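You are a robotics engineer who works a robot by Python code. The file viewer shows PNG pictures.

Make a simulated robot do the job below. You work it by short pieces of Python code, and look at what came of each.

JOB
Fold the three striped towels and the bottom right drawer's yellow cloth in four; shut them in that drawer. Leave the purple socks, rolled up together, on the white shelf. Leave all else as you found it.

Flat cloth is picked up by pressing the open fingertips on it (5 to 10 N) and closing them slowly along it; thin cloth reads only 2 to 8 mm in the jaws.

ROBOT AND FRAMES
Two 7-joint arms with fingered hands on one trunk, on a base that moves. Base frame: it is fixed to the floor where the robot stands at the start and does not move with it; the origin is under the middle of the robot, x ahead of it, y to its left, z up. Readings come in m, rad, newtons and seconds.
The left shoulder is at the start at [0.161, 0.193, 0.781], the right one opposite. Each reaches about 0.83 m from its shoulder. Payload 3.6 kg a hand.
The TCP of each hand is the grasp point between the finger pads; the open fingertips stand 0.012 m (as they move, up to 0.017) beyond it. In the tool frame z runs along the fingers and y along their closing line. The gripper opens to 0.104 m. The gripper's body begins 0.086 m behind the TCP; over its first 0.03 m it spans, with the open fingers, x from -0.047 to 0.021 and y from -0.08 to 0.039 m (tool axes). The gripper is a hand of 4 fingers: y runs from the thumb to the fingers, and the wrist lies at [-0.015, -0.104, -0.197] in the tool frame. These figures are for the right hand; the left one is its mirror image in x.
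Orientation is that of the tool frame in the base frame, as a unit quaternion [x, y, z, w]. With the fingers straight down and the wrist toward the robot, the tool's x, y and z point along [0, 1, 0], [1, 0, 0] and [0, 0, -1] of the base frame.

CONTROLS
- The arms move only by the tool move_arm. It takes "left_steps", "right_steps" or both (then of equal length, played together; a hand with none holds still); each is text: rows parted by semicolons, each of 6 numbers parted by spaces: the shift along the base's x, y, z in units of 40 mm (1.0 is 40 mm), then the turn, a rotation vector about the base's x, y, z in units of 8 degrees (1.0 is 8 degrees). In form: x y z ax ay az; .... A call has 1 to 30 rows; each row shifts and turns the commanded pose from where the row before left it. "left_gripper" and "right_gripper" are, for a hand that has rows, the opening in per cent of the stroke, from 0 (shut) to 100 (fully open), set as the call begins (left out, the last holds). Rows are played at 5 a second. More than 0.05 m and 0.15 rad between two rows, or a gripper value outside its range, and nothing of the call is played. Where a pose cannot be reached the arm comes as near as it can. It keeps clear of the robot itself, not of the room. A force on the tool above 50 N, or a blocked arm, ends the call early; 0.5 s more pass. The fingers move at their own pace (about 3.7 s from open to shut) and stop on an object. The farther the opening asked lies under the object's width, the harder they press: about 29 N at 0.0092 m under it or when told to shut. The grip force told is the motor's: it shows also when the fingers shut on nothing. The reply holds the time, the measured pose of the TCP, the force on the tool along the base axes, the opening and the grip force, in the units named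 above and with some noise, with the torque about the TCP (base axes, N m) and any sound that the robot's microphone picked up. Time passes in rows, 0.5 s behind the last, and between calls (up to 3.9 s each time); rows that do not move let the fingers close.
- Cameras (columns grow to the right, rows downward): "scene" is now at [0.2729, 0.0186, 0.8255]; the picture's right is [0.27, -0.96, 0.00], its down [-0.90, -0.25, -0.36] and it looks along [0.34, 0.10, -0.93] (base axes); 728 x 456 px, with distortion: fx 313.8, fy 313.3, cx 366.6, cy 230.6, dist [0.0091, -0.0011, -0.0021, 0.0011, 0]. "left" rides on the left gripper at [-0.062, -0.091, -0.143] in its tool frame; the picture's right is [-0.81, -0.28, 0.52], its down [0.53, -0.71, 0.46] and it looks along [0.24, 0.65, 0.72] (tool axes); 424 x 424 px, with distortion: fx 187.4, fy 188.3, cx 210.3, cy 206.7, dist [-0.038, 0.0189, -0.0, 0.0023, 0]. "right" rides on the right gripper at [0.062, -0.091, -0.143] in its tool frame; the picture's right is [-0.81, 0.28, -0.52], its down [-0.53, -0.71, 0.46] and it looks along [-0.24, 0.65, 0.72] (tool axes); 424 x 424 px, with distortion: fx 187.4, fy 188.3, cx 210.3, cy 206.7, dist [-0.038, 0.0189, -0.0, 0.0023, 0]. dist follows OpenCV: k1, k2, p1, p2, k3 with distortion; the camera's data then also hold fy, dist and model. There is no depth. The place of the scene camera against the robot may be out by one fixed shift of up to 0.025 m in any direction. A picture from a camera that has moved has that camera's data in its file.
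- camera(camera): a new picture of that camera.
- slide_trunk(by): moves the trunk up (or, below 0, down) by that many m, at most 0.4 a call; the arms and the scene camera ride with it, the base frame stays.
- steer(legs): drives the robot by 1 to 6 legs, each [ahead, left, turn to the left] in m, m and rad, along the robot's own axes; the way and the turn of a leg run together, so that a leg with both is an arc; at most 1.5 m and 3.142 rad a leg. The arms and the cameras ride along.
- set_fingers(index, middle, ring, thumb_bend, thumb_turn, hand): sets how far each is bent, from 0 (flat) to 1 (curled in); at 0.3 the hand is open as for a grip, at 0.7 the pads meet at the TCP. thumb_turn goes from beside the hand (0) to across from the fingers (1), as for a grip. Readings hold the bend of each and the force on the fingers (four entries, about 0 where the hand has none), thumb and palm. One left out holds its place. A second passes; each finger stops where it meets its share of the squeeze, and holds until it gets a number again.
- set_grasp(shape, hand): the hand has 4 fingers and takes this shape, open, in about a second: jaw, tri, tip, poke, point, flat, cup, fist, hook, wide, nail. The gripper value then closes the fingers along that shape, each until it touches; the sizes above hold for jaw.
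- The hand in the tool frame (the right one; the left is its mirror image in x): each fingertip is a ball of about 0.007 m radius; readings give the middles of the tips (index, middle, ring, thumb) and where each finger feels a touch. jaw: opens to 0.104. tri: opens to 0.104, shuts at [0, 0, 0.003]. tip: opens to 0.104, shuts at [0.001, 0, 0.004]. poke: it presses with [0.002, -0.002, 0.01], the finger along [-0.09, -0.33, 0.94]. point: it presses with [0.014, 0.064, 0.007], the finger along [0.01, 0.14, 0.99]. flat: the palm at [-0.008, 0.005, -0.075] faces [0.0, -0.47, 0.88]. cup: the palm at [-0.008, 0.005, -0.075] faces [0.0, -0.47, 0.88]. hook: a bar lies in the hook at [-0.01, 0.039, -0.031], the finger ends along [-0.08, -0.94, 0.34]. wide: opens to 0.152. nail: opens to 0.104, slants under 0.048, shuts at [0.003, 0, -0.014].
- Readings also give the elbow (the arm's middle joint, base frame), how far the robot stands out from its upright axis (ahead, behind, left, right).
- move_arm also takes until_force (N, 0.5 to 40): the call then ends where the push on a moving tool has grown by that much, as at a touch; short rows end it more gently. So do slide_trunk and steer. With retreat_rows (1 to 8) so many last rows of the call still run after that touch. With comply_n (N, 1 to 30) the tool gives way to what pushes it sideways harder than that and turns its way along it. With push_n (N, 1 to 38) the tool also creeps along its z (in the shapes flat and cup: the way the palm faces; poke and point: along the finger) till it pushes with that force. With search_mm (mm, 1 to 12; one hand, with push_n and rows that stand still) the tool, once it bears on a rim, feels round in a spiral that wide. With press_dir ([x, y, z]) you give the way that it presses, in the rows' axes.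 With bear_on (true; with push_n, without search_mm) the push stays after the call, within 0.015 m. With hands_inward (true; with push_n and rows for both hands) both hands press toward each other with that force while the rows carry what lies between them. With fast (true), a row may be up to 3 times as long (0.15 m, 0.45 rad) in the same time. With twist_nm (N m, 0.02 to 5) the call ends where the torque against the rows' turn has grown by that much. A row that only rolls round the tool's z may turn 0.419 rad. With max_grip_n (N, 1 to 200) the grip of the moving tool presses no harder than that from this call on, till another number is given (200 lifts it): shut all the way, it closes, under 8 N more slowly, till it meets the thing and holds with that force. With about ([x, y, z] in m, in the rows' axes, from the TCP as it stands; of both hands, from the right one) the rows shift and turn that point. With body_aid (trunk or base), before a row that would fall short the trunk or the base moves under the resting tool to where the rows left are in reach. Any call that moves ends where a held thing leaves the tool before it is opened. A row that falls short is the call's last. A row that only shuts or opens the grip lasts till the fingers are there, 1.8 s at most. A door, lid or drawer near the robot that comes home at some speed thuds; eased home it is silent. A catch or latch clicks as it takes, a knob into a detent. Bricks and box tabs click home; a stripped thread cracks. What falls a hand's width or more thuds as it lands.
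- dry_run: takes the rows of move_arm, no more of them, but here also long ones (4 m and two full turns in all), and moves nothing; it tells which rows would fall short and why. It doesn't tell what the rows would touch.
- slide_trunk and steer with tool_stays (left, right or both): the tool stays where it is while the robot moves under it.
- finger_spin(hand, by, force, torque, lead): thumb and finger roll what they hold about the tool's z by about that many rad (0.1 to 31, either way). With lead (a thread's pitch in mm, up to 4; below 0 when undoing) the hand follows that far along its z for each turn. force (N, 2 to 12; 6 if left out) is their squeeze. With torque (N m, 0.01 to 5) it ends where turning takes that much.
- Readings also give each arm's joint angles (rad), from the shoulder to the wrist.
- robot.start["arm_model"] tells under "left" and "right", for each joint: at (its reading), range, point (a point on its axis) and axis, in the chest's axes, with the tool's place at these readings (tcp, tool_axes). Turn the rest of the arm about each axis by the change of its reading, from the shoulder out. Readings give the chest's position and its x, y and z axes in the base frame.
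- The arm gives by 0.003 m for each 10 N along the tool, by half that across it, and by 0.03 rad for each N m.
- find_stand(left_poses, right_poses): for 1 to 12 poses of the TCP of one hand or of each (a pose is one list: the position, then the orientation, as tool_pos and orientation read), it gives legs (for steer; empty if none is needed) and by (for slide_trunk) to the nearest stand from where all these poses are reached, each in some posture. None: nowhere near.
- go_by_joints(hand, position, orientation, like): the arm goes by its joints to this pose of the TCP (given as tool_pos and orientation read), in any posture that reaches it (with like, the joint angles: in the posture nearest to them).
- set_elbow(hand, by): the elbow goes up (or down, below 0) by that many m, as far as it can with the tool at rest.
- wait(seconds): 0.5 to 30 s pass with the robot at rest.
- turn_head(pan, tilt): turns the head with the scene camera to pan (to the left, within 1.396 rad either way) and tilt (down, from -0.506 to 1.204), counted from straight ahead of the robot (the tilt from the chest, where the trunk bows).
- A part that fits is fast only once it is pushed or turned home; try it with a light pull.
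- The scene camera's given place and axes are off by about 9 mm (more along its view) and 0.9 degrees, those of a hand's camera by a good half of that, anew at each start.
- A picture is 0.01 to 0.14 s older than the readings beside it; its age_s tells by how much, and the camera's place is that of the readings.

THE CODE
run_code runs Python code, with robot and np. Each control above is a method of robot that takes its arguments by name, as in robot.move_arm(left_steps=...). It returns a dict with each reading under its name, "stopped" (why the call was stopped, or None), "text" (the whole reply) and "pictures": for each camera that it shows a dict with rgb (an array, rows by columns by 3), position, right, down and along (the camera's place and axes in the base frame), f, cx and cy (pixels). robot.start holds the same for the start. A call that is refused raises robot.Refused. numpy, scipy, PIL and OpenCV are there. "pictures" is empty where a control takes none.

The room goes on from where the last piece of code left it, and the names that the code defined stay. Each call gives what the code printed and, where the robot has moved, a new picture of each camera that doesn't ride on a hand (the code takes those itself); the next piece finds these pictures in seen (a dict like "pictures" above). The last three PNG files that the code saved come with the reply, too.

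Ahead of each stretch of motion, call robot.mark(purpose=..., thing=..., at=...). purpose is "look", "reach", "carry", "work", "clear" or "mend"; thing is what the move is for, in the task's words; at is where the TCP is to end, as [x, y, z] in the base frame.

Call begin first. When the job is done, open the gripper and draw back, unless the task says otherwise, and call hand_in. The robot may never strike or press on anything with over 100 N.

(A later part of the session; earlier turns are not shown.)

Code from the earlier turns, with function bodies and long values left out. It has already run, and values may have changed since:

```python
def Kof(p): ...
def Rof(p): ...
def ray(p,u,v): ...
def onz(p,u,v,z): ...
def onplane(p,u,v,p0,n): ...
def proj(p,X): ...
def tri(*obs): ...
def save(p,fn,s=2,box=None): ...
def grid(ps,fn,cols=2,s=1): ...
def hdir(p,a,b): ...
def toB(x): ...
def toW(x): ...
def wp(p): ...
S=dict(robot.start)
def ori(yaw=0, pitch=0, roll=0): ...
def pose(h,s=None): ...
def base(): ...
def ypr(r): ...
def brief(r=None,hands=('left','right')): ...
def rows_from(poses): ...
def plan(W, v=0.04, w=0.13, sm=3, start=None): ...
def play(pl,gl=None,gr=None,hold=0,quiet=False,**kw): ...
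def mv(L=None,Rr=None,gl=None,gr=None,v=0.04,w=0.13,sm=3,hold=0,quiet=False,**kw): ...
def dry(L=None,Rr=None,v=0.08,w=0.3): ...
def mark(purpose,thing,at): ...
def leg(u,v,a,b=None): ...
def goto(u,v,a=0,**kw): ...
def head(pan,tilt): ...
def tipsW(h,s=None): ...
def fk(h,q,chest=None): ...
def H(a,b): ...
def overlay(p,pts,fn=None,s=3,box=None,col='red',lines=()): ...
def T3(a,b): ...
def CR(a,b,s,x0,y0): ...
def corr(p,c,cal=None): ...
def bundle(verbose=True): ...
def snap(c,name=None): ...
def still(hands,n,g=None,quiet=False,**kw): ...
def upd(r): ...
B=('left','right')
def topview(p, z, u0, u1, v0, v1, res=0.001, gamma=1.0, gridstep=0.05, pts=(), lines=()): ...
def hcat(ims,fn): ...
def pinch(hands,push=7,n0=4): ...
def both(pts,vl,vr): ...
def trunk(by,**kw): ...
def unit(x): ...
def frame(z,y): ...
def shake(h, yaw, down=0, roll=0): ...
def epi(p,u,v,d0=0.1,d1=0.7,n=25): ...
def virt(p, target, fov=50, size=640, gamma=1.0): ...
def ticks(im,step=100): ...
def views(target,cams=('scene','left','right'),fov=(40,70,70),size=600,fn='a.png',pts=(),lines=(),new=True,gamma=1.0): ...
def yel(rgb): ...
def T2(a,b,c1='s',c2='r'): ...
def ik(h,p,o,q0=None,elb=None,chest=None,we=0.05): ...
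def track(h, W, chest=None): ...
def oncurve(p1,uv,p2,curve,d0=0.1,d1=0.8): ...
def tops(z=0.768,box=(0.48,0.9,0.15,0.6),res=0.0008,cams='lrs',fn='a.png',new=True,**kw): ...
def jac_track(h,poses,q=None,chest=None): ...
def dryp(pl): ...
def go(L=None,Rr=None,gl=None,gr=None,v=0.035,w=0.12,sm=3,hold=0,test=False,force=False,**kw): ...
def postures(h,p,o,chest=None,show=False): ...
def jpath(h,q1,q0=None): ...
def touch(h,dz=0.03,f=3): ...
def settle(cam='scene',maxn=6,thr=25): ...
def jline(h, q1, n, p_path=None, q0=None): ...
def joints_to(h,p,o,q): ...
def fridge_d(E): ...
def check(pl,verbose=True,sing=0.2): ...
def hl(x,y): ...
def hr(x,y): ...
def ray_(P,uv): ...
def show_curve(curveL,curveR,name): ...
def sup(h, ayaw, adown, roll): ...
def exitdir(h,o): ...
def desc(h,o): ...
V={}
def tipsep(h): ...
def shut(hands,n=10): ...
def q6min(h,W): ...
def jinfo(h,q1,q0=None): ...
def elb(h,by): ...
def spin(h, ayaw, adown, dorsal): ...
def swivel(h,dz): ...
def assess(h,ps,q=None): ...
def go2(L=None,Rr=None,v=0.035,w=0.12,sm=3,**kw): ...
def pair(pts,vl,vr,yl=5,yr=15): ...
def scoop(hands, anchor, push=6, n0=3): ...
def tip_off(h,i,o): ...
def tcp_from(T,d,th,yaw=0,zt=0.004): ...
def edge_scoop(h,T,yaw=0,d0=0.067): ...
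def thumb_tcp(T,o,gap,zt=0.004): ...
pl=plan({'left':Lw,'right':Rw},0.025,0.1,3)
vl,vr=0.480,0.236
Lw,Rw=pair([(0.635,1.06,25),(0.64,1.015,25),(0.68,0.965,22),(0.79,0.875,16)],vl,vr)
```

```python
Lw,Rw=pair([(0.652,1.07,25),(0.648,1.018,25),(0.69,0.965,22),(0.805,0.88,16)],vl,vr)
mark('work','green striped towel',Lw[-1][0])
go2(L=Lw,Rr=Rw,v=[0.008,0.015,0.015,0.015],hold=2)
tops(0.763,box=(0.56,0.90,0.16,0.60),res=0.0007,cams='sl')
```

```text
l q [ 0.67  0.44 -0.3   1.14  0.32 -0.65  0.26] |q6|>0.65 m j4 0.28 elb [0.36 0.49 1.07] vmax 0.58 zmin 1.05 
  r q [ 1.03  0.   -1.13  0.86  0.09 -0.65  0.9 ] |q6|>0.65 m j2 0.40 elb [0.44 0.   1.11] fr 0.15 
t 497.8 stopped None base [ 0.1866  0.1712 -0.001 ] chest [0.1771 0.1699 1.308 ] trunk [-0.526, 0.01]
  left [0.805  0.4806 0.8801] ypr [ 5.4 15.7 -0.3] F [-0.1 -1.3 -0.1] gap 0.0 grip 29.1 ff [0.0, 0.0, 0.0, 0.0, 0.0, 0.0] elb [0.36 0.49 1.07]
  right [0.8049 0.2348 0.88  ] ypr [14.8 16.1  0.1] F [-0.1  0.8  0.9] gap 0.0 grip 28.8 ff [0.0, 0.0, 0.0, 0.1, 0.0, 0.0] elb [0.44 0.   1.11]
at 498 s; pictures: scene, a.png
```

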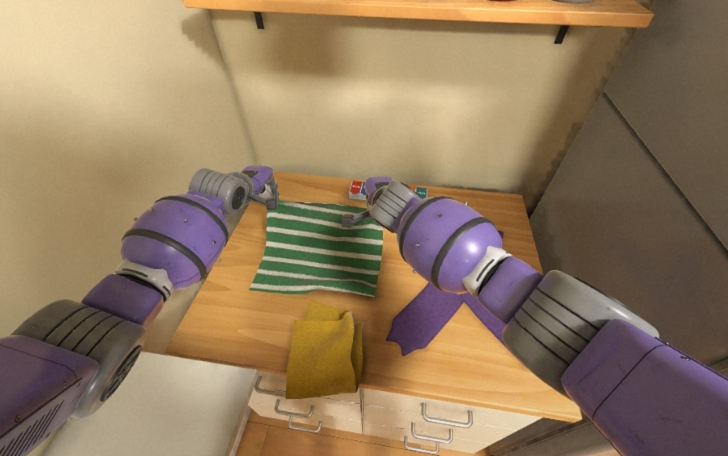

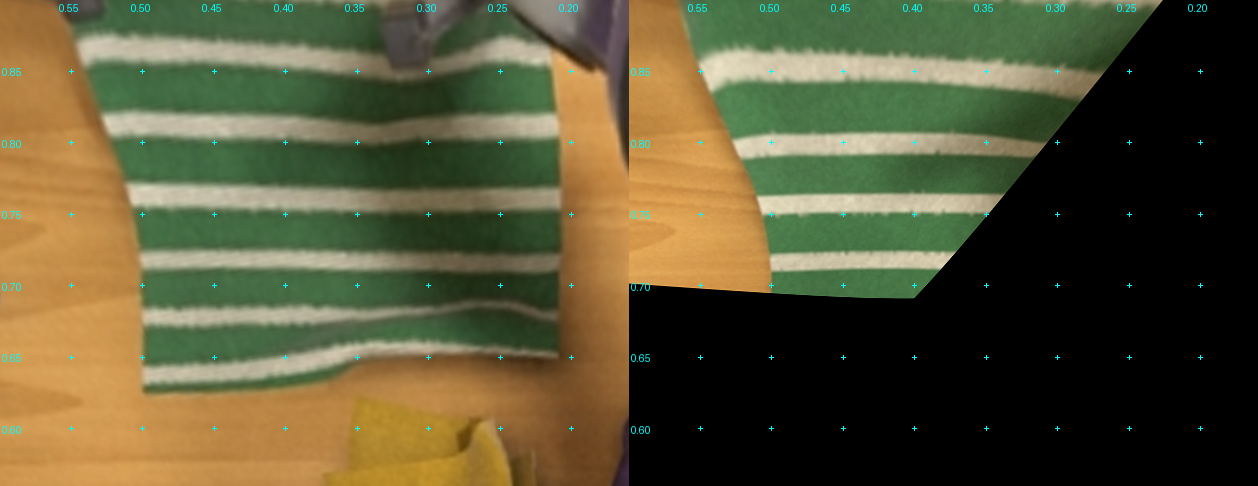

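```python
Lw,Rw=pair([(0.832,0.915,16)],vl,vr)
go2(L=Lw,Rr=Rw,v=0.01,hold=2)
tops(0.763,box=(0.56,0.90,0.16,0.60),res=0.0007,cams='s')
```

```text
l q [ 0.78  0.43 -0.31  1.08  0.35 -0.71  0.22] |q6|>0.67 m j2 0.83 elb [0.39 0.48 1.09] vmax 0.49 zmin 1.07 
  r q [ 1.12 -0.04 -1.09  0.77  0.2  -0.65  0.79] |q6|>0.65 m j2 0.37 elb [0.46 0.01 1.14] fr 0.23 
t 499.9 stopped None base [ 0.1867  0.1712 -0.001 ] chest [0.1772 0.17   1.308 ] trunk [-0.526, 0.01]
  left [0.8328 0.4806 0.915 ] ypr [ 4.9 16.4 -0. ] F [-0.4 -0.7 -0.1] gap 0.0 grip 29.2 ff [0.1, 0.0, 0.0, 0.0, 0.1, 0.1] elb [0.39 0.48 1.09]
  right [0.832  0.236  0.9147] ypr [14.8 16.1  0.1] F [0.1 0.7 0.7] gap 0.0 grip 28.9 ff [0.1, 0.0, 0.0, 0.0, 0.0, 0.0] elb [0.46 0.01 1.14]
at 500 s; pictures: scene, a.png
```

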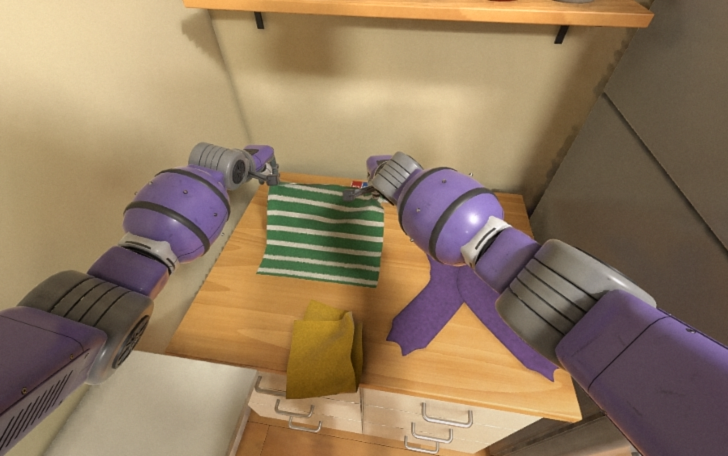

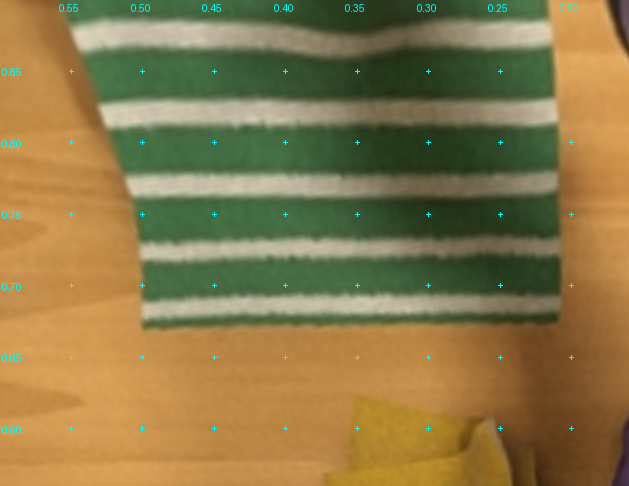

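```python
vl,vr=0.478,0.233
Lw,Rw=pair([(0.815,0.872,16),(0.758,0.835,20),(0.700,0.790,22)],vl,vr,yl=5,yr=10)
mark('work','green striped towel',Lw[-1][0])
go2(L=Lw,Rr=Rw,v=0.014,hold=2)
tops(0.765,box=(0.60,0.88,0.16,0.56),res=0.0007,cams='slr')
```

```text
l q [ 0.25  0.39 -0.15  1.32  0.1  -0.36  0.36] |q6|>0.36 m j2 0.79 elb [0.25 0.48 1.02] vmax 0.48 zmin 1.02 
  r q [ 0.66  0.06 -1.12  1.08 -0.56 -0.72  1.36] |q6|>0.65 m j2 0.34 elb [ 0.36 -0.02  1.04] fr 0.22 
t 503.6 stopped None base [ 0.1867  0.1712 -0.001 ] chest [0.1776 0.1699 1.3077] trunk [-0.526, 0.01]
  left [0.6994 0.4782 0.7894] ypr [ 5.3 21.9  0. ] F [ 0.8 -0.8  0.3] gap 0.0 grip 28.8 ff [0.0, 0.0, 0.0, 0.0, 0.0, 0.1] elb [0.25 0.48 1.02]
  right [0.7007 0.233  0.79  ] ypr [ 9.9 22.  -0.2] F [0.3 0.4 1.4] gap 0.0 grip 29.4 ff [0.1, 0.0, 0.0, 0.1, 0.0, 0.0] elb [ 0.39 -0.03  1.05]
at 504 s; pictures: scene, a.png
```

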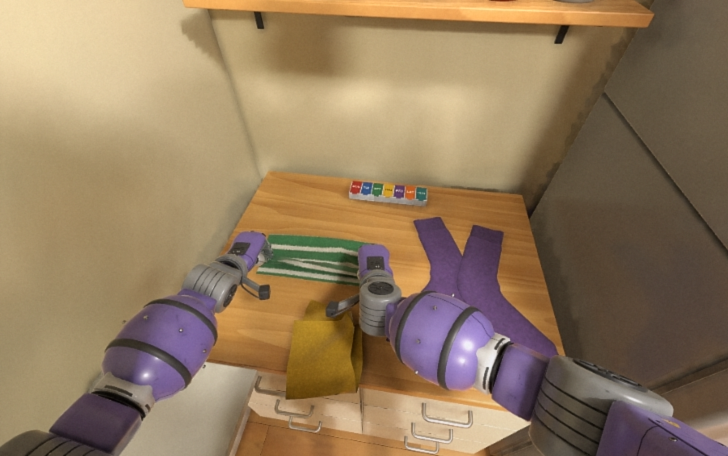

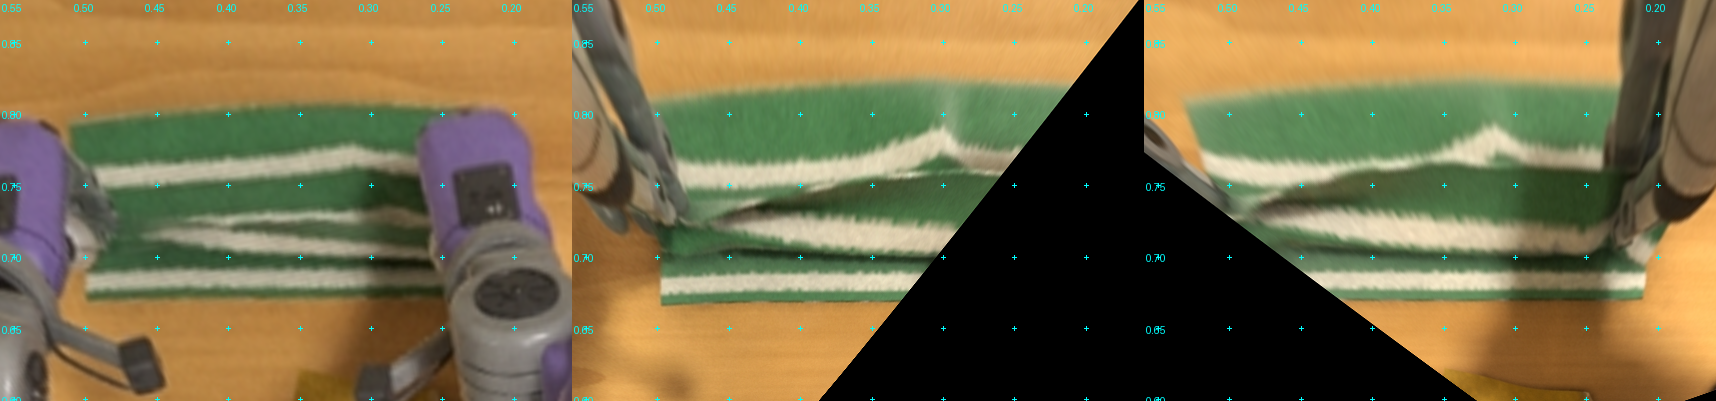

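```python
Lw,Rw=pair([(0.775,0.83,20),(0.722,0.790,22)],vl,vr,yl=5,yr=10)
go2(L=Lw,Rr=Rw,v=0.012,hold=1)
tops(0.765,box=(0.60,0.88,0.16,0.56),res=0.0007,cams='s',fn='b.png')
mark('clear','green striped towel',(0.64,0.50,0.86))
still(B,4,g=35,quiet=True)
Lw,Rw=pair([(0.672,0.788,22),(0.655,0.805,22)],vl,vr,yl=5,yr=10)
Lw+=[((0.68,0.46,0.87),ori(-20,10,0))]; Rw+=[((0.64,0.14,0.88),ori(20,24,0))]
go2(L=Lw,Rr=Rw,v=[0.012,0.015,0.03])
tops(0.765,box=(0.60,0.88,0.16,0.56),res=0.0007,cams='slr')
```

```text
l q [ 0.33  0.38 -0.18  1.22  0.11 -0.34  0.35] |q6|>0.34 m j2 0.79 elb [0.27 0.47 1.02] vmax 0.48 zmin 1.02 
  r q [ 0.83  0.06 -1.35  0.97 -0.46 -0.73  1.55] |q6|>0.68 m j2 0.43 elb [ 0.39 -0.01  1.06] fr 0.21 
t 507.0 stopped None base [ 0.1867  0.1712 -0.001 ] chest [0.1772 0.17   1.3079] trunk [-0.526, 0.01]
  left [0.7221 0.4783 0.7895] ypr [ 4.8 21.8  0.2] F [ 0.5 -0.9  0.3] gap 0.0 grip 29.0 ff [0.0, 0.0, 0.0, 0.0, 0.1, 0.1] elb [0.28 0.47 1.02]
  right [0.7212 0.2333 0.7901] ypr [10.3 21.9 -0.1] F [-0.1  0.5  1.6] gap 0.0 grip 29.1 ff [0.0, 0.1, 0.0, 0.1, 0.0, 0.0] elb [ 0.4  -0.02  1.06]
left elbow [0.275 0.443 1.011] [0.325, 0.258, 0.017, 1.223, 0.295, -0.372, -0.049] None
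right elbow [0.361 0.001 1.039] [0.67, 0.002, -1.004, 0.977, -0.579, -0.634, 1.281] None
  l q [ 0.34  0.67 -0.23  1.55  0.88 -0.78 -0.26] |q6|>0.37 m j2 0.66 elb [0.27 0.55 1.06] vmax 0.55 zmin 1.00 
  r q [ 0.52  0.55 -1.03  1.83 -0.25 -0.78  1.02] |q6|>0.64 m j2 0.41 elb [ 0.31 -0.17  1.05] fr 0.13 
t 514.2 stopped None base [ 0.1867  0.1712 -0.001 ] chest [0.1774 0.1701 1.3079] trunk [-0.526, 0.01]
  left [0.6791 0.4604 0.8701] ypr [-19.6   9.9   0.2] F [ 0.1 -0.3 -0.3] gap 0.0374 grip 0.1 ff [0.1, 0.0, 0.0, 0.0, 0.1, 0.1] elb [0.27 0.55 1.06]
  right [0.6401 0.1405 0.8801] ypr [19.8 24.  -0. ] F [-0.1  0.2  1.6] gap 0.0374 grip 0.1 ff [0.1, 0.0, 0.0, 0.0, 0.0, 0.0] elb [ 0.31 -0.16  1.05]
at 514 s; pictures: scene, b.png, a.png
```

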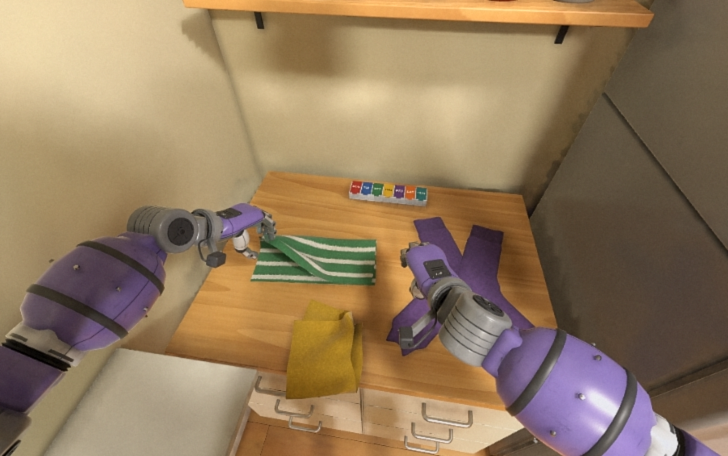

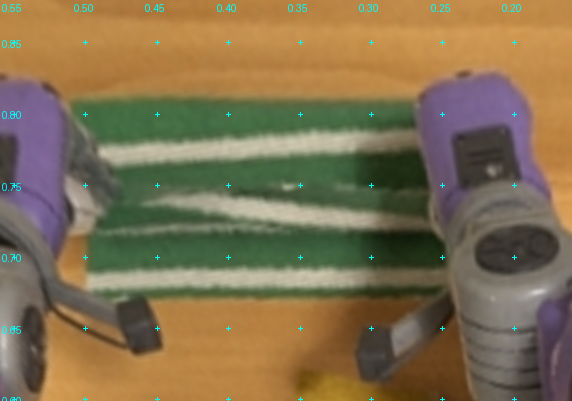

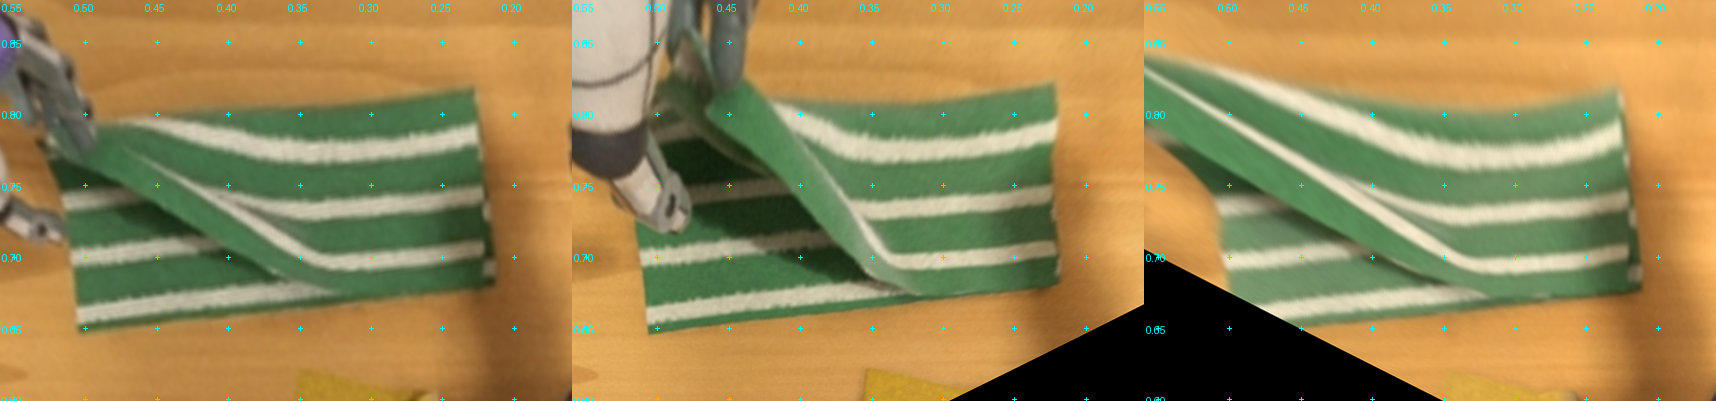

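```python
print(np.round(tipsW('left'),3),S['left_bend'])
views(tipsW('left')[0],cams=('scene','left','right'),fov=(14,50,24),size=620,gamma=0.8)
```

```text
[[0.701 0.447 0.87 ]
 [0.707 0.462 0.87 ]
 [0.712 0.477 0.875]
 [0.656 0.469 0.862]] [0.57, 0.56, 0.56, 0.55, 1.0]
at 514 s; pictures: a.png
```

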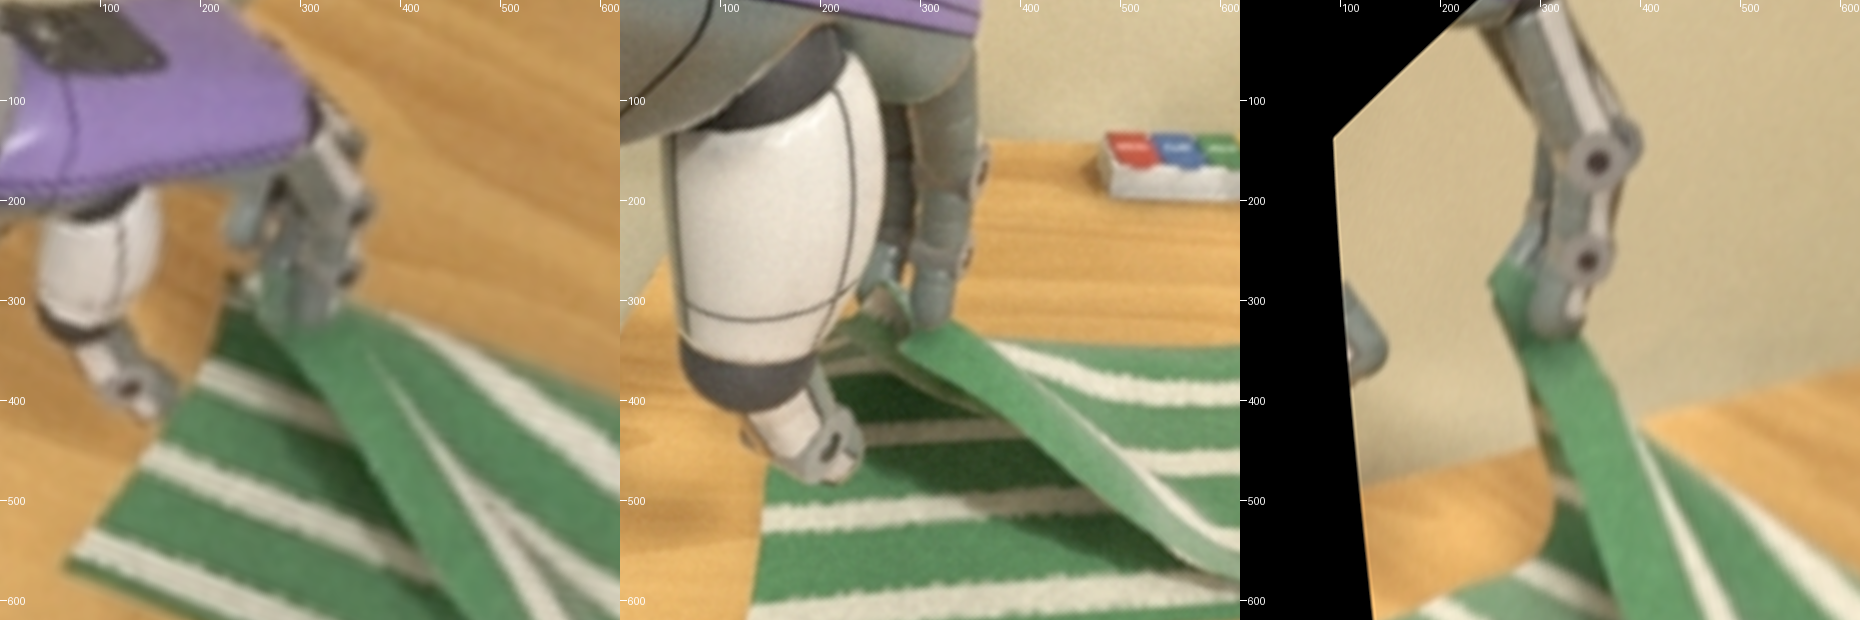

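```python
o=ori(0,8,0); off=tip_off('left',1,o); T0=np.array((0.666,0.495,0.783))-off
mark('mend','green striped towel',T0)
go2(L=[(T0+[0.012,-0.005,0.04],ori(-8,8,0)),(T0,o)],v=0.015)
r=upd(robot.set_fingers(index=0.38,ring=0.40,hand='left')); print(S['left_bend'],np.round(tipsW('left'),3))
views(tipsW('left')[1],cams=('scene','left','right'),fov=(18,55,28),size=620,gamma=0.8)
```

```text
l q [ 0.16  0.46 -0.08  1.49  0.41 -0.67  0.07] |q6|>0.67 m j2 0.86 elb [0.23 0.5  1.02] vmax 0.55 zmin 1.02 
t 516.5 stopped None base [ 0.1867  0.1712 -0.001 ] chest [0.1773 0.17   1.3079] trunk [-0.526, 0.01]
  left [0.6406 0.4835 0.7839] ypr [-0.2  8.2 -0.3] F [ 0.4  0.  -0.1] gap 0.0374 grip 0.0 ff [0.0, 0.0, 0.0, 0.0, 0.0, 0.0] elb [0.23 0.5  1.02]
[0.38, 0.56, 0.4, 0.53, 1.0] [[0.689 0.478 0.786]
 [0.666 0.494 0.783]
 [0.687 0.51  0.79 ]
 [0.615 0.484 0.776]]
at 517 s; pictures: scene, a.png
```

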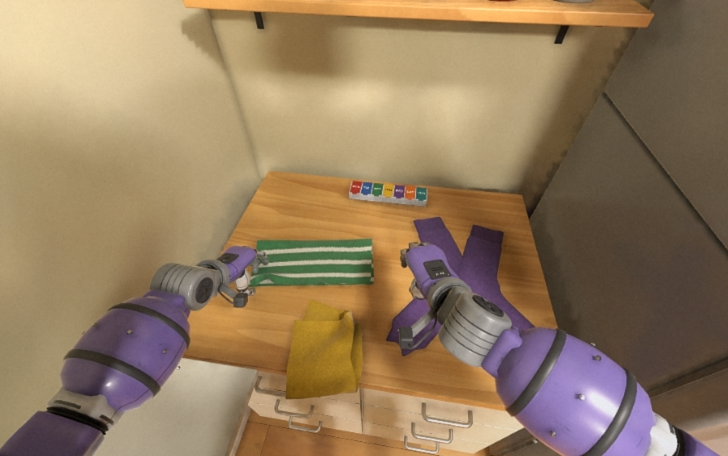

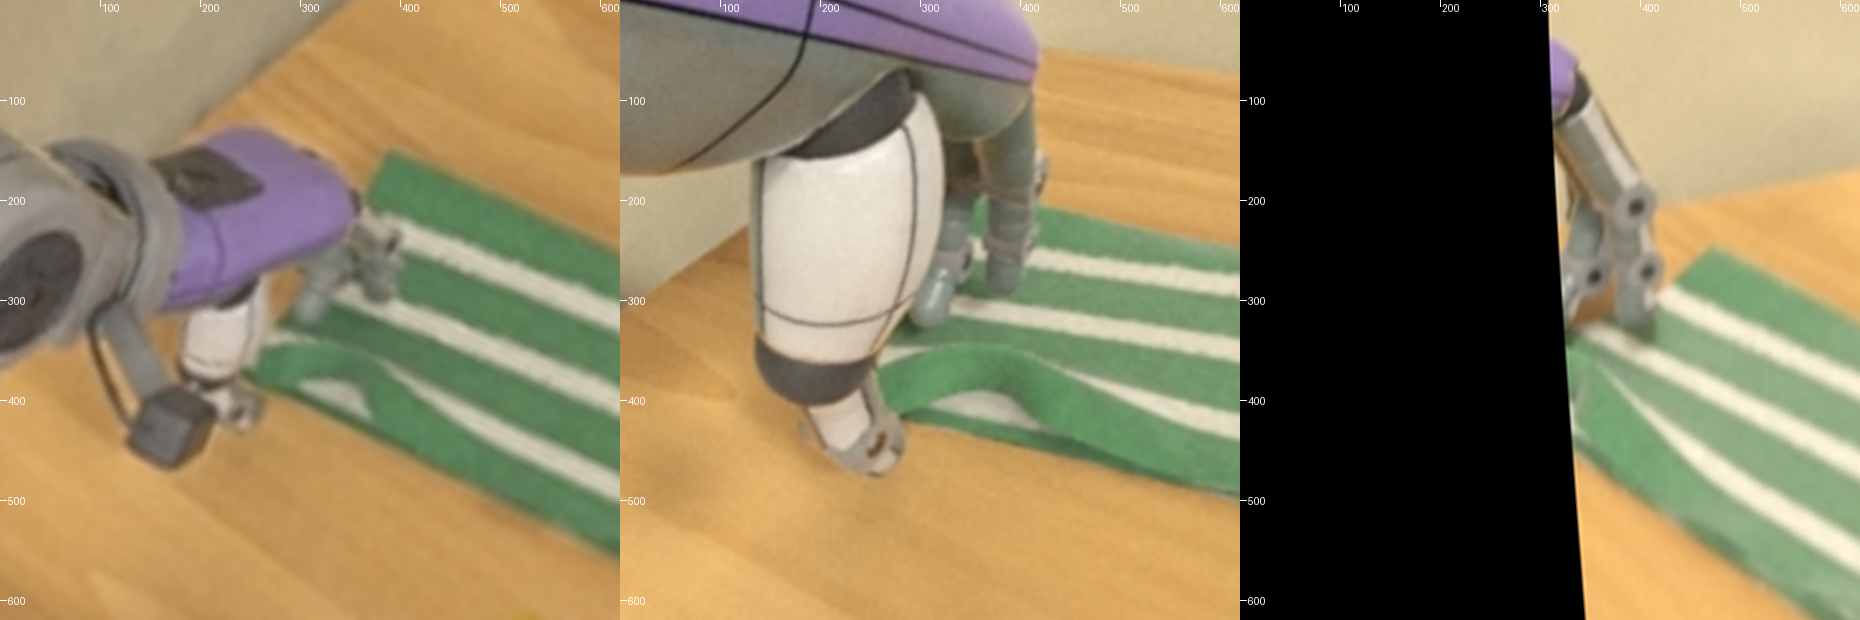

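```python
mark('reach','green striped towel',(0.735,0.245,0.773))
Lw=[((0.64,0.48,0.83),ori(-5,8,0)),((0.70,0.40,0.89),ori(-45,3,0))]
Rw=[((0.65,0.10,0.90),ori(20,28,0)),((0.67,0.06,0.92),ori(12,34,0))]
go2(L=Lw,Rr=Rw,gl=65)
tops(0.765,box=(0.60,0.88,0.16,0.56),res=0.0006,cams='sl')
```

```text
l q [ 0.65  0.63 -0.44  1.36  1.14 -1.05 -0.67] |q6|>0.69 m j2 0.88 elb [0.34 0.54 1.09] vmax 0.55 zmin 1.03 
  r q [ 0.39  0.66 -0.82  1.89 -0.46 -0.68  1.18] |q6|>0.68 m j4 0.62 elb [ 0.28 -0.2   1.06] fr 0.12 
t 519.8 stopped None base [ 0.1867  0.1712 -0.001 ] chest [0.1779 0.1699 1.3075] trunk [-0.526, 0.01]
  left [0.7009 0.3995 0.8899] ypr [-45.1   3.1   0.1] F [ 0.1 -0.  -0.2] gap 0.0668 grip 0.1 ff [0.0, 0.1, 0.0, 0.0, 0.0, 0.0] elb [0.34 0.53 1.08]
  right [0.6703 0.0593 0.9197] ypr [12.1 34.   0.1] F [-0.3  0.   1.9] gap 0.0374 grip 0.2 ff [0.0, 0.0, 0.0, 0.1, 0.1, 0.0] elb [ 0.28 -0.2   1.06]
at 520 s; pictures: scene, a.png
```

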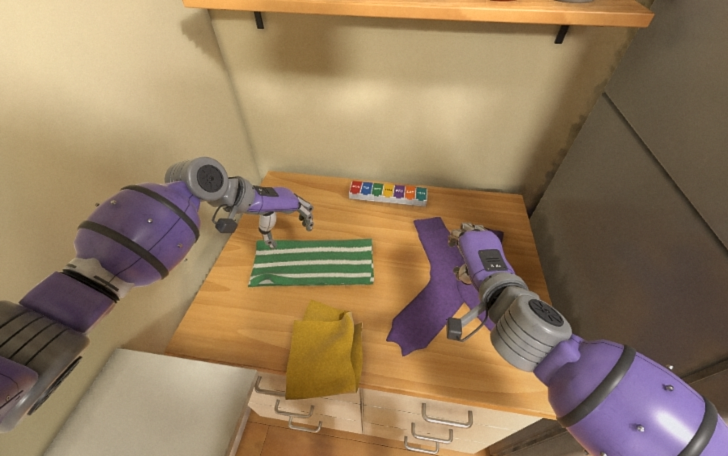

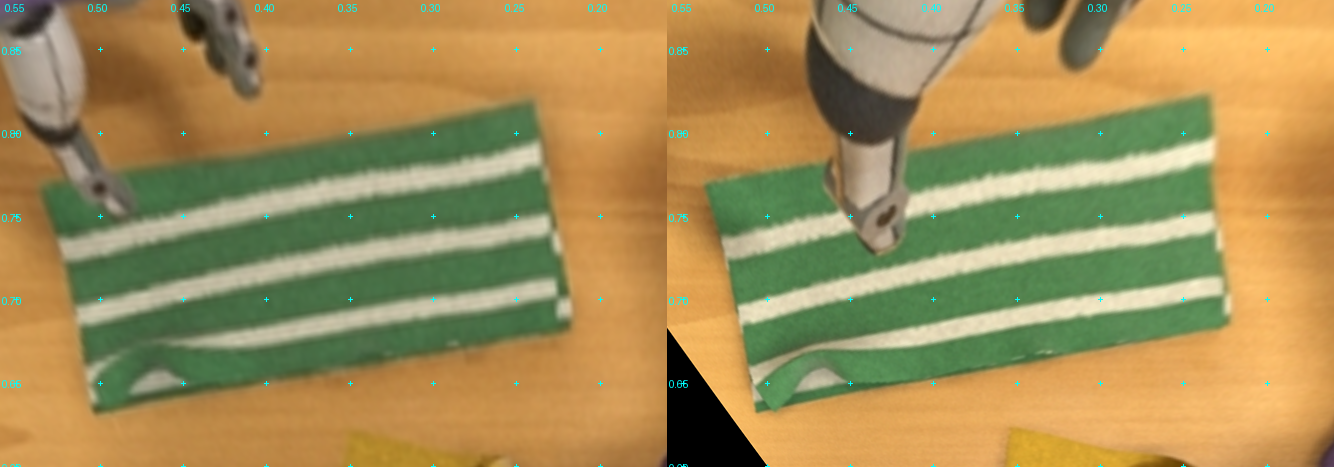

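```python
elb('right',-0.055)
trunk(-0.13,tool_stays='both')
def strip(NL,FL,FR,NR):
    NL,FL,FR,NR=[np.array(x,float) for x in (NL,FL,FR,NR)]
    mr=(FR+NR)/2; ml=(NL+FL)/2; ax=unit(ml-mr); return mr,ml,ax,np.degrees(np.arctan2(-ax[1],-ax[0])),np.linalg.norm(ml-mr)
mr,ml,ax,yaw2,Ls=strip((0.632,0.504),(0.768,0.533),(0.818,0.238),(0.684,0.219)); lat=np.array([ax[1],-ax[0]])
print(mr,ml,yaw2,Ls)
def sp(s,z): return np.r_[mr+ax*s-lat*0.005,z]
oL=ori(yaw2,-1,0)
go2(L=[(sp(0.032,0.80),oL),(sp(0.032,0.772),oL),(sp(0.066,0.772),oL),(sp(0.15,0.845),oL),(sp(0.22,0.795),ori(yaw2,5,0)),(sp(0.31,0.803),ori(yaw2+5,-14,0))],test=True)
go2(L=[(sp(0.06,0.84),ori(yaw2+8,0,0)),(sp(0.032,0.795),oL)])
views(sp(0.03,0.775),cams=('scene','left'),fov=(22,55),size=600,pts=[np.r_[t[:2],0.76] for t in tipsW('left')])
```

```text
right elbow [ 0.22  -0.12   1.008] [0.148, 0.354, -0.396, 1.887, -0.162, -0.55, 0.511] None
t 523.8 stopped None base [ 0.1867  0.1712 -0.001 ] chest [0.2388 0.1699 1.1729] trunk [-0.396, 0.14]
  left [0.7006 0.4    0.8911] ypr [-45.    3.2   0.2] F [-0.3  0.1 -0.4] gap 0.0668 grip 0.1 ff [0.0, 0.0, 0.0, 0.1, 0.0, 0.0] elb [0.38 0.58 0.97]
  right [0.6702 0.0595 0.921 ] ypr [12.2 34.4  0.2] F [-0.2 -0.3  1.8] gap 0.0374 grip 0.1 ff [0.0, 0.0, 0.1, 0.0, 0.1, 0.1] elb [ 0.28 -0.14  0.87]
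[0.58, 0.26, 0.49, 0.38] [0.8707, 0.1187, -0.4773]
[0.751  0.2285] [0.7    0.5185] -80.02583631474612 0.2944503353708397
would lower left -0.05
  l q [ 1.12  0.86 -0.46  1.31  1.33 -1.54 -1.21] |q6|>1.36 m j6 0.47 elb [0.4  0.59 1.01] vmax 0.59 zmin 0.96 ['WALL']
test False True
  l q [ 1.23  0.4  -0.62  1.32  1.2  -1.39 -0.95] |q6|>1.36 m j6 0.60 elb [0.47 0.47 0.96] vmax 0.58 zmin 0.96 
t 525.8 stopped None base [ 0.1867  0.1712 -0.001 ] chest [0.2389 0.17   1.173 ] trunk [-0.396, 0.14]
  left [0.7408 0.259  0.7943] ypr [-79.8  -1.3  -0.3] F [-0.1  0.4  0. ] gap 0.0668 grip 0.0 ff [0.0, 0.0, 0.0, 0.0, 0.1, 0.0] elb [0.47 0.47 0.96]
at 526 s; pictures: scene, a.png
```

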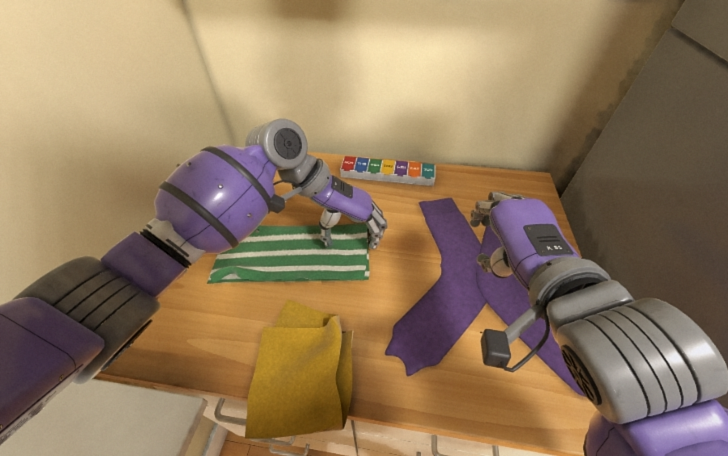

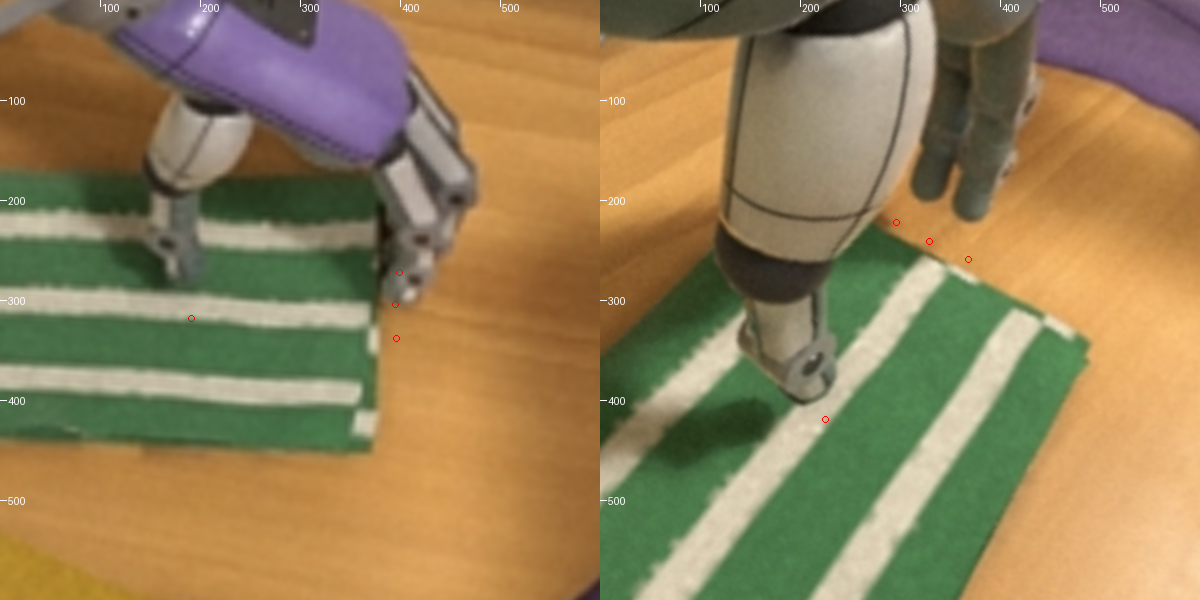

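```python
elb('left',-0.03)
oL=ori(yaw2,0,0)
play(plan({'left':[(sp(0.0315,0.768),oL)]},0.004,0.1,1),until_force=2,quiet=True)
mark('work','green striped towel',sp(0.215,0.79))
scoop(['left'],{'left':'thumb'})
views(sp(0.06,0.78),cams=('scene','left'),fov=(24,60),size=600)
```

```text
left elbow [0.461 0.418 0.932] [1.134, 0.206, -0.293, 1.314, 0.922, -1.599, -1.063] None
t 529.6 stopped None base [ 0.1866  0.1712 -0.001 ] chest [0.2383 0.1698 1.1728] trunk [-0.397, 0.14]
  left [0.7404 0.2584 0.7719] ypr [-79.7  -0.2  -0.1] F [-1.4 -0.   6.1] gap 0.0673 grip 0.1 ff [0.4, 2.2, 0.0, 0.0, 0.2, 0.1] elb [0.46 0.42 0.93]
t 533.3 stopped None base [ 0.1867  0.1712 -0.001 ] chest [0.2385 0.1699 1.1728] trunk [-0.397, 0.14]
  left [0.7343 0.2923 0.7731] ypr [-79.7  -0.2  -0.1] F [-0.2  1.4  5.2] gap 0.0 grip 29.0 ff [0.1, 0.0, 0.1, 0.0, 0.0, 0.0] elb [0.45 0.44 0.93]
  tipsep left [0.0159 0.0133 0.0091]
[[0.73, 0.286, 0.768], [0.744, 0.291, 0.769], [0.76, 0.298, 0.774], [0.731, 0.302, 0.77]]
at 533 s; pictures: scene, a.png
```

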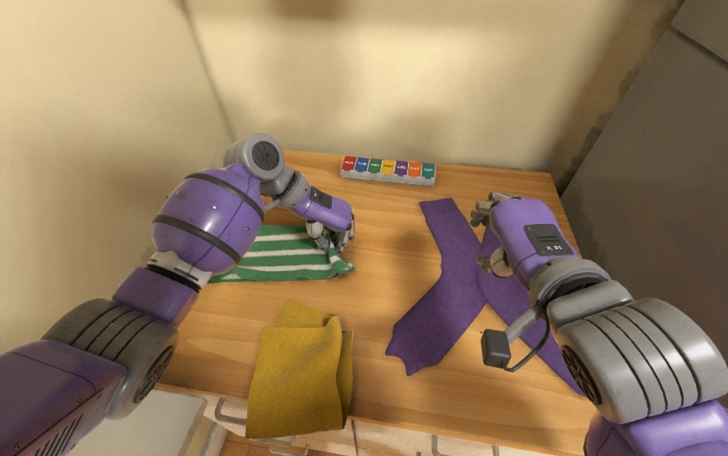

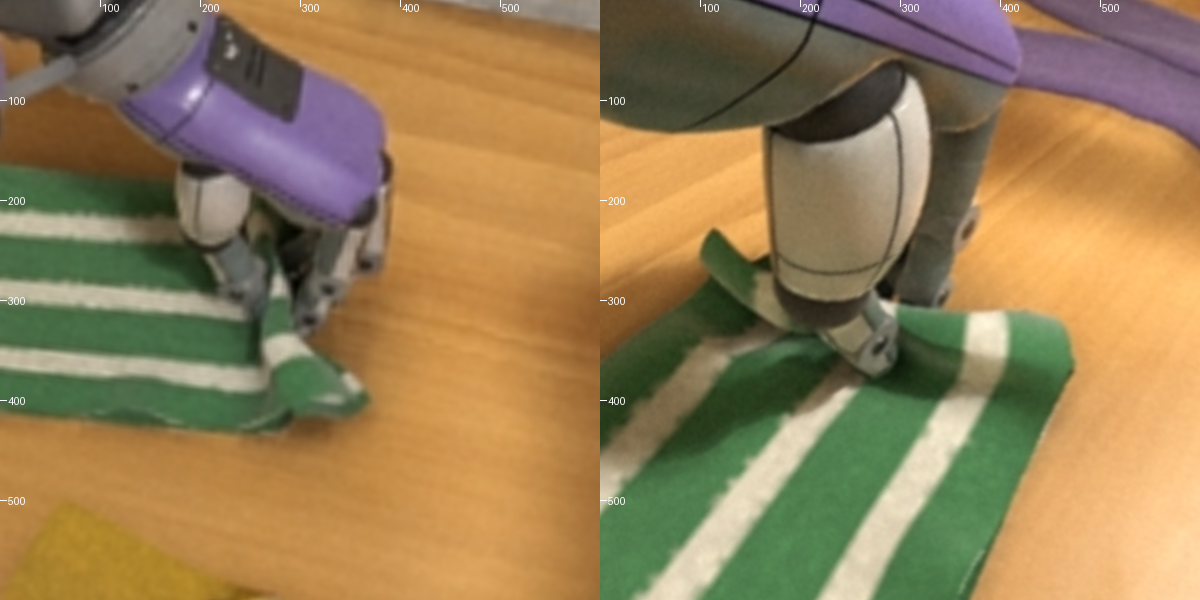

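```python
go2(L=[(sp(0.074,0.81),oL),(sp(0.145,0.842),ori(yaw2,4,0))],v=0.012)
print(tipsep('left'))
views(sp(0.14,0.80),cams=('scene','left'),fov=(30,70),size=600)
```

```text
l q [ 1.09  0.45 -0.15  1.42  1.2  -1.71 -1.13] |q6|>1.54 m j6 0.30 elb [0.44 0.5  0.95] vmax 0.50 zmin 0.93 
t 536.1 stopped None base [ 0.1867  0.1712 -0.001 ] chest [0.2389 0.17   1.1727] trunk [-0.397, 0.14]
  left [0.7205 0.3698 0.8395] ypr [-80.2   4.2   0.3] F [ 0.   0.  -0.8] gap 0.0 grip 28.8 ff [0.1, 0.0, 0.0, 0.1, 0.1, 0.1] elb [0.44 0.5  0.94]
[0.0148 0.0099 0.0067]
at 536 s; pictures: scene, a.png
```

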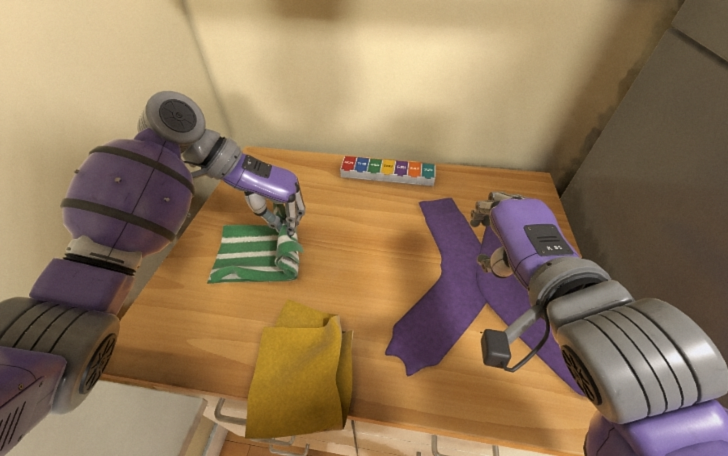

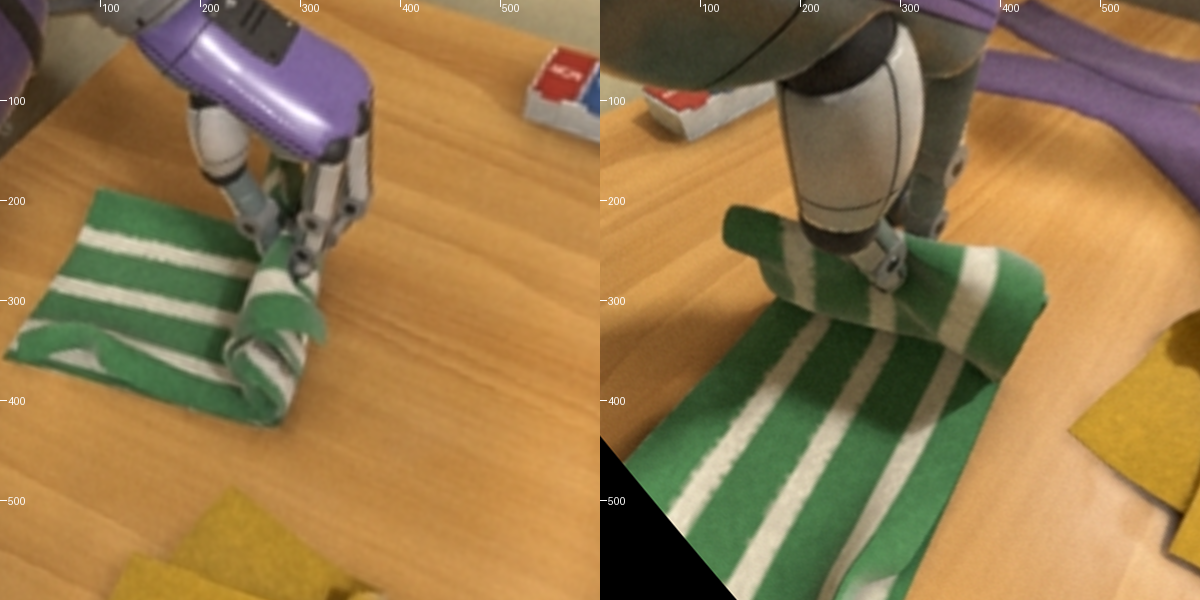

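```python
go2(L=[(sp(0.195,0.822),ori(yaw2,6,0)),(sp(0.222,0.792),ori(yaw2,6,0))],v=0.012)
views(sp(0.22,0.78),cams=('scene','left'),fov=(28,70),size=600)
tops(0.768,box=(0.60,0.84,0.32,0.58),res=0.0005,cams='s',fn='b.png')
```

```text
l q [ 1.03  0.55 -0.07  1.22  1.27 -1.67 -1.4 ] |q6|>1.67 m j6 0.31 elb [0.42 0.52 0.95] vmax 0.52 zmin 0.94 
t 538.5 stopped None base [ 0.1867  0.1712 -0.001 ] chest [0.2389 0.1699 1.1727] trunk [-0.397, 0.14]
  left [0.7075 0.4462 0.7923] ypr [-80.    5.6  -0.1] F [-0.2  0.2 -0.4] gap 0.0 grip 28.8 ff [0.0, 0.0, 0.1, 0.0, 0.0, 0.0] elb [0.42 0.52 0.95]
at 539 s; pictures: scene, a.png, b.png
```

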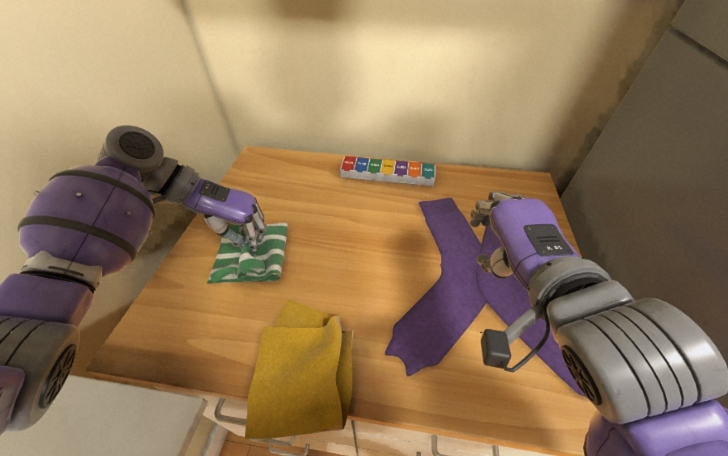

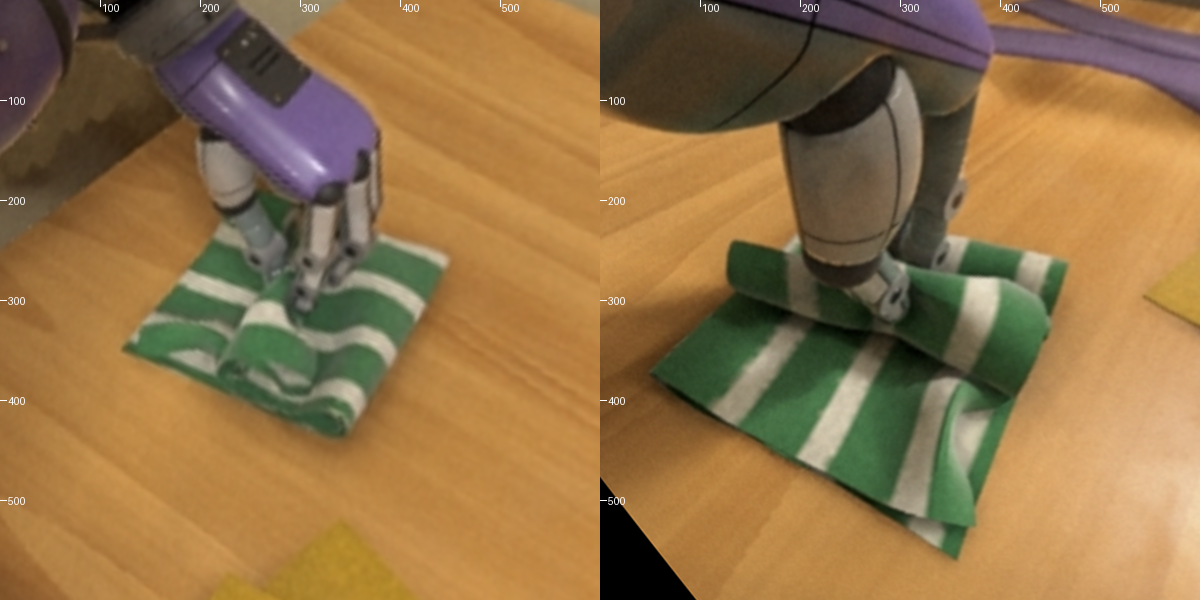

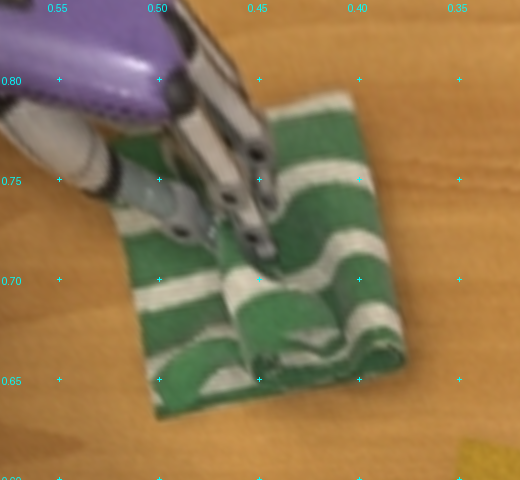

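```python
mark('clear','green striped towel',sp(0.30,0.86))
go2(L=[(sp(0.236,0.793),ori(yaw2,2,0))],gl=40,v=0.003,sm=1,hold=2)
views(sp(0.24,0.78),cams=('scene','left'),fov=(28,70),size=500,fn='b.png')
dl=np.r_[-lat*0.012,0]
go2(L=[(sp(0.27,0.794)+dl*0.5,ori(yaw2+2,-8,0)),(sp(0.312,0.801)+dl,ori(yaw2+6,-16,0))],v=[0.008,0.01])
views(sp(0.24,0.78),cams=('scene','left'),fov=(28,70),size=600)
```

```text
l q [ 1.03  0.58 -0.1   1.24  1.24 -1.68 -1.38] |q6|>1.67 m j6 0.33 elb [0.42 0.53 0.95] vmax 0.53 zmin 0.95 
t 540.0 stopped None base [ 0.1867  0.1712 -0.001 ] chest [0.239  0.17   1.1727] trunk [-0.397, 0.14]
  left [0.7055 0.4605 0.7921] ypr [-79.9   2.5  -0.1] F [ 0.1 -0.1 -0.2] gap 0.0429 grip 0.0 ff [0.0, 0.0, 0.0, 0.1, 0.0, 0.1] elb [0.42 0.53 0.95]
  l q [ 1.    0.71 -0.15  1.39  1.07 -1.72 -1.22] |q6|>1.68 m j6 0.29 elb [0.4  0.56 0.97] vmax 0.56 zmin 0.95 
t 542.5 stopped None base [ 0.1867  0.1712 -0.001 ] chest [0.2389 0.17   1.1728] trunk [-0.397, 0.14]
  left [0.6805 0.5333 0.801 ] ypr [-74.  -16.5   0.2] F [0.5 0.5 0.6] gap 0.0429 grip 0.0 ff [0.0, 0.0, 0.0, 0.1, 0.0, 0.0] elb [0.4  0.56 0.97]
at 543 s; pictures: scene, b.png, a.png
```

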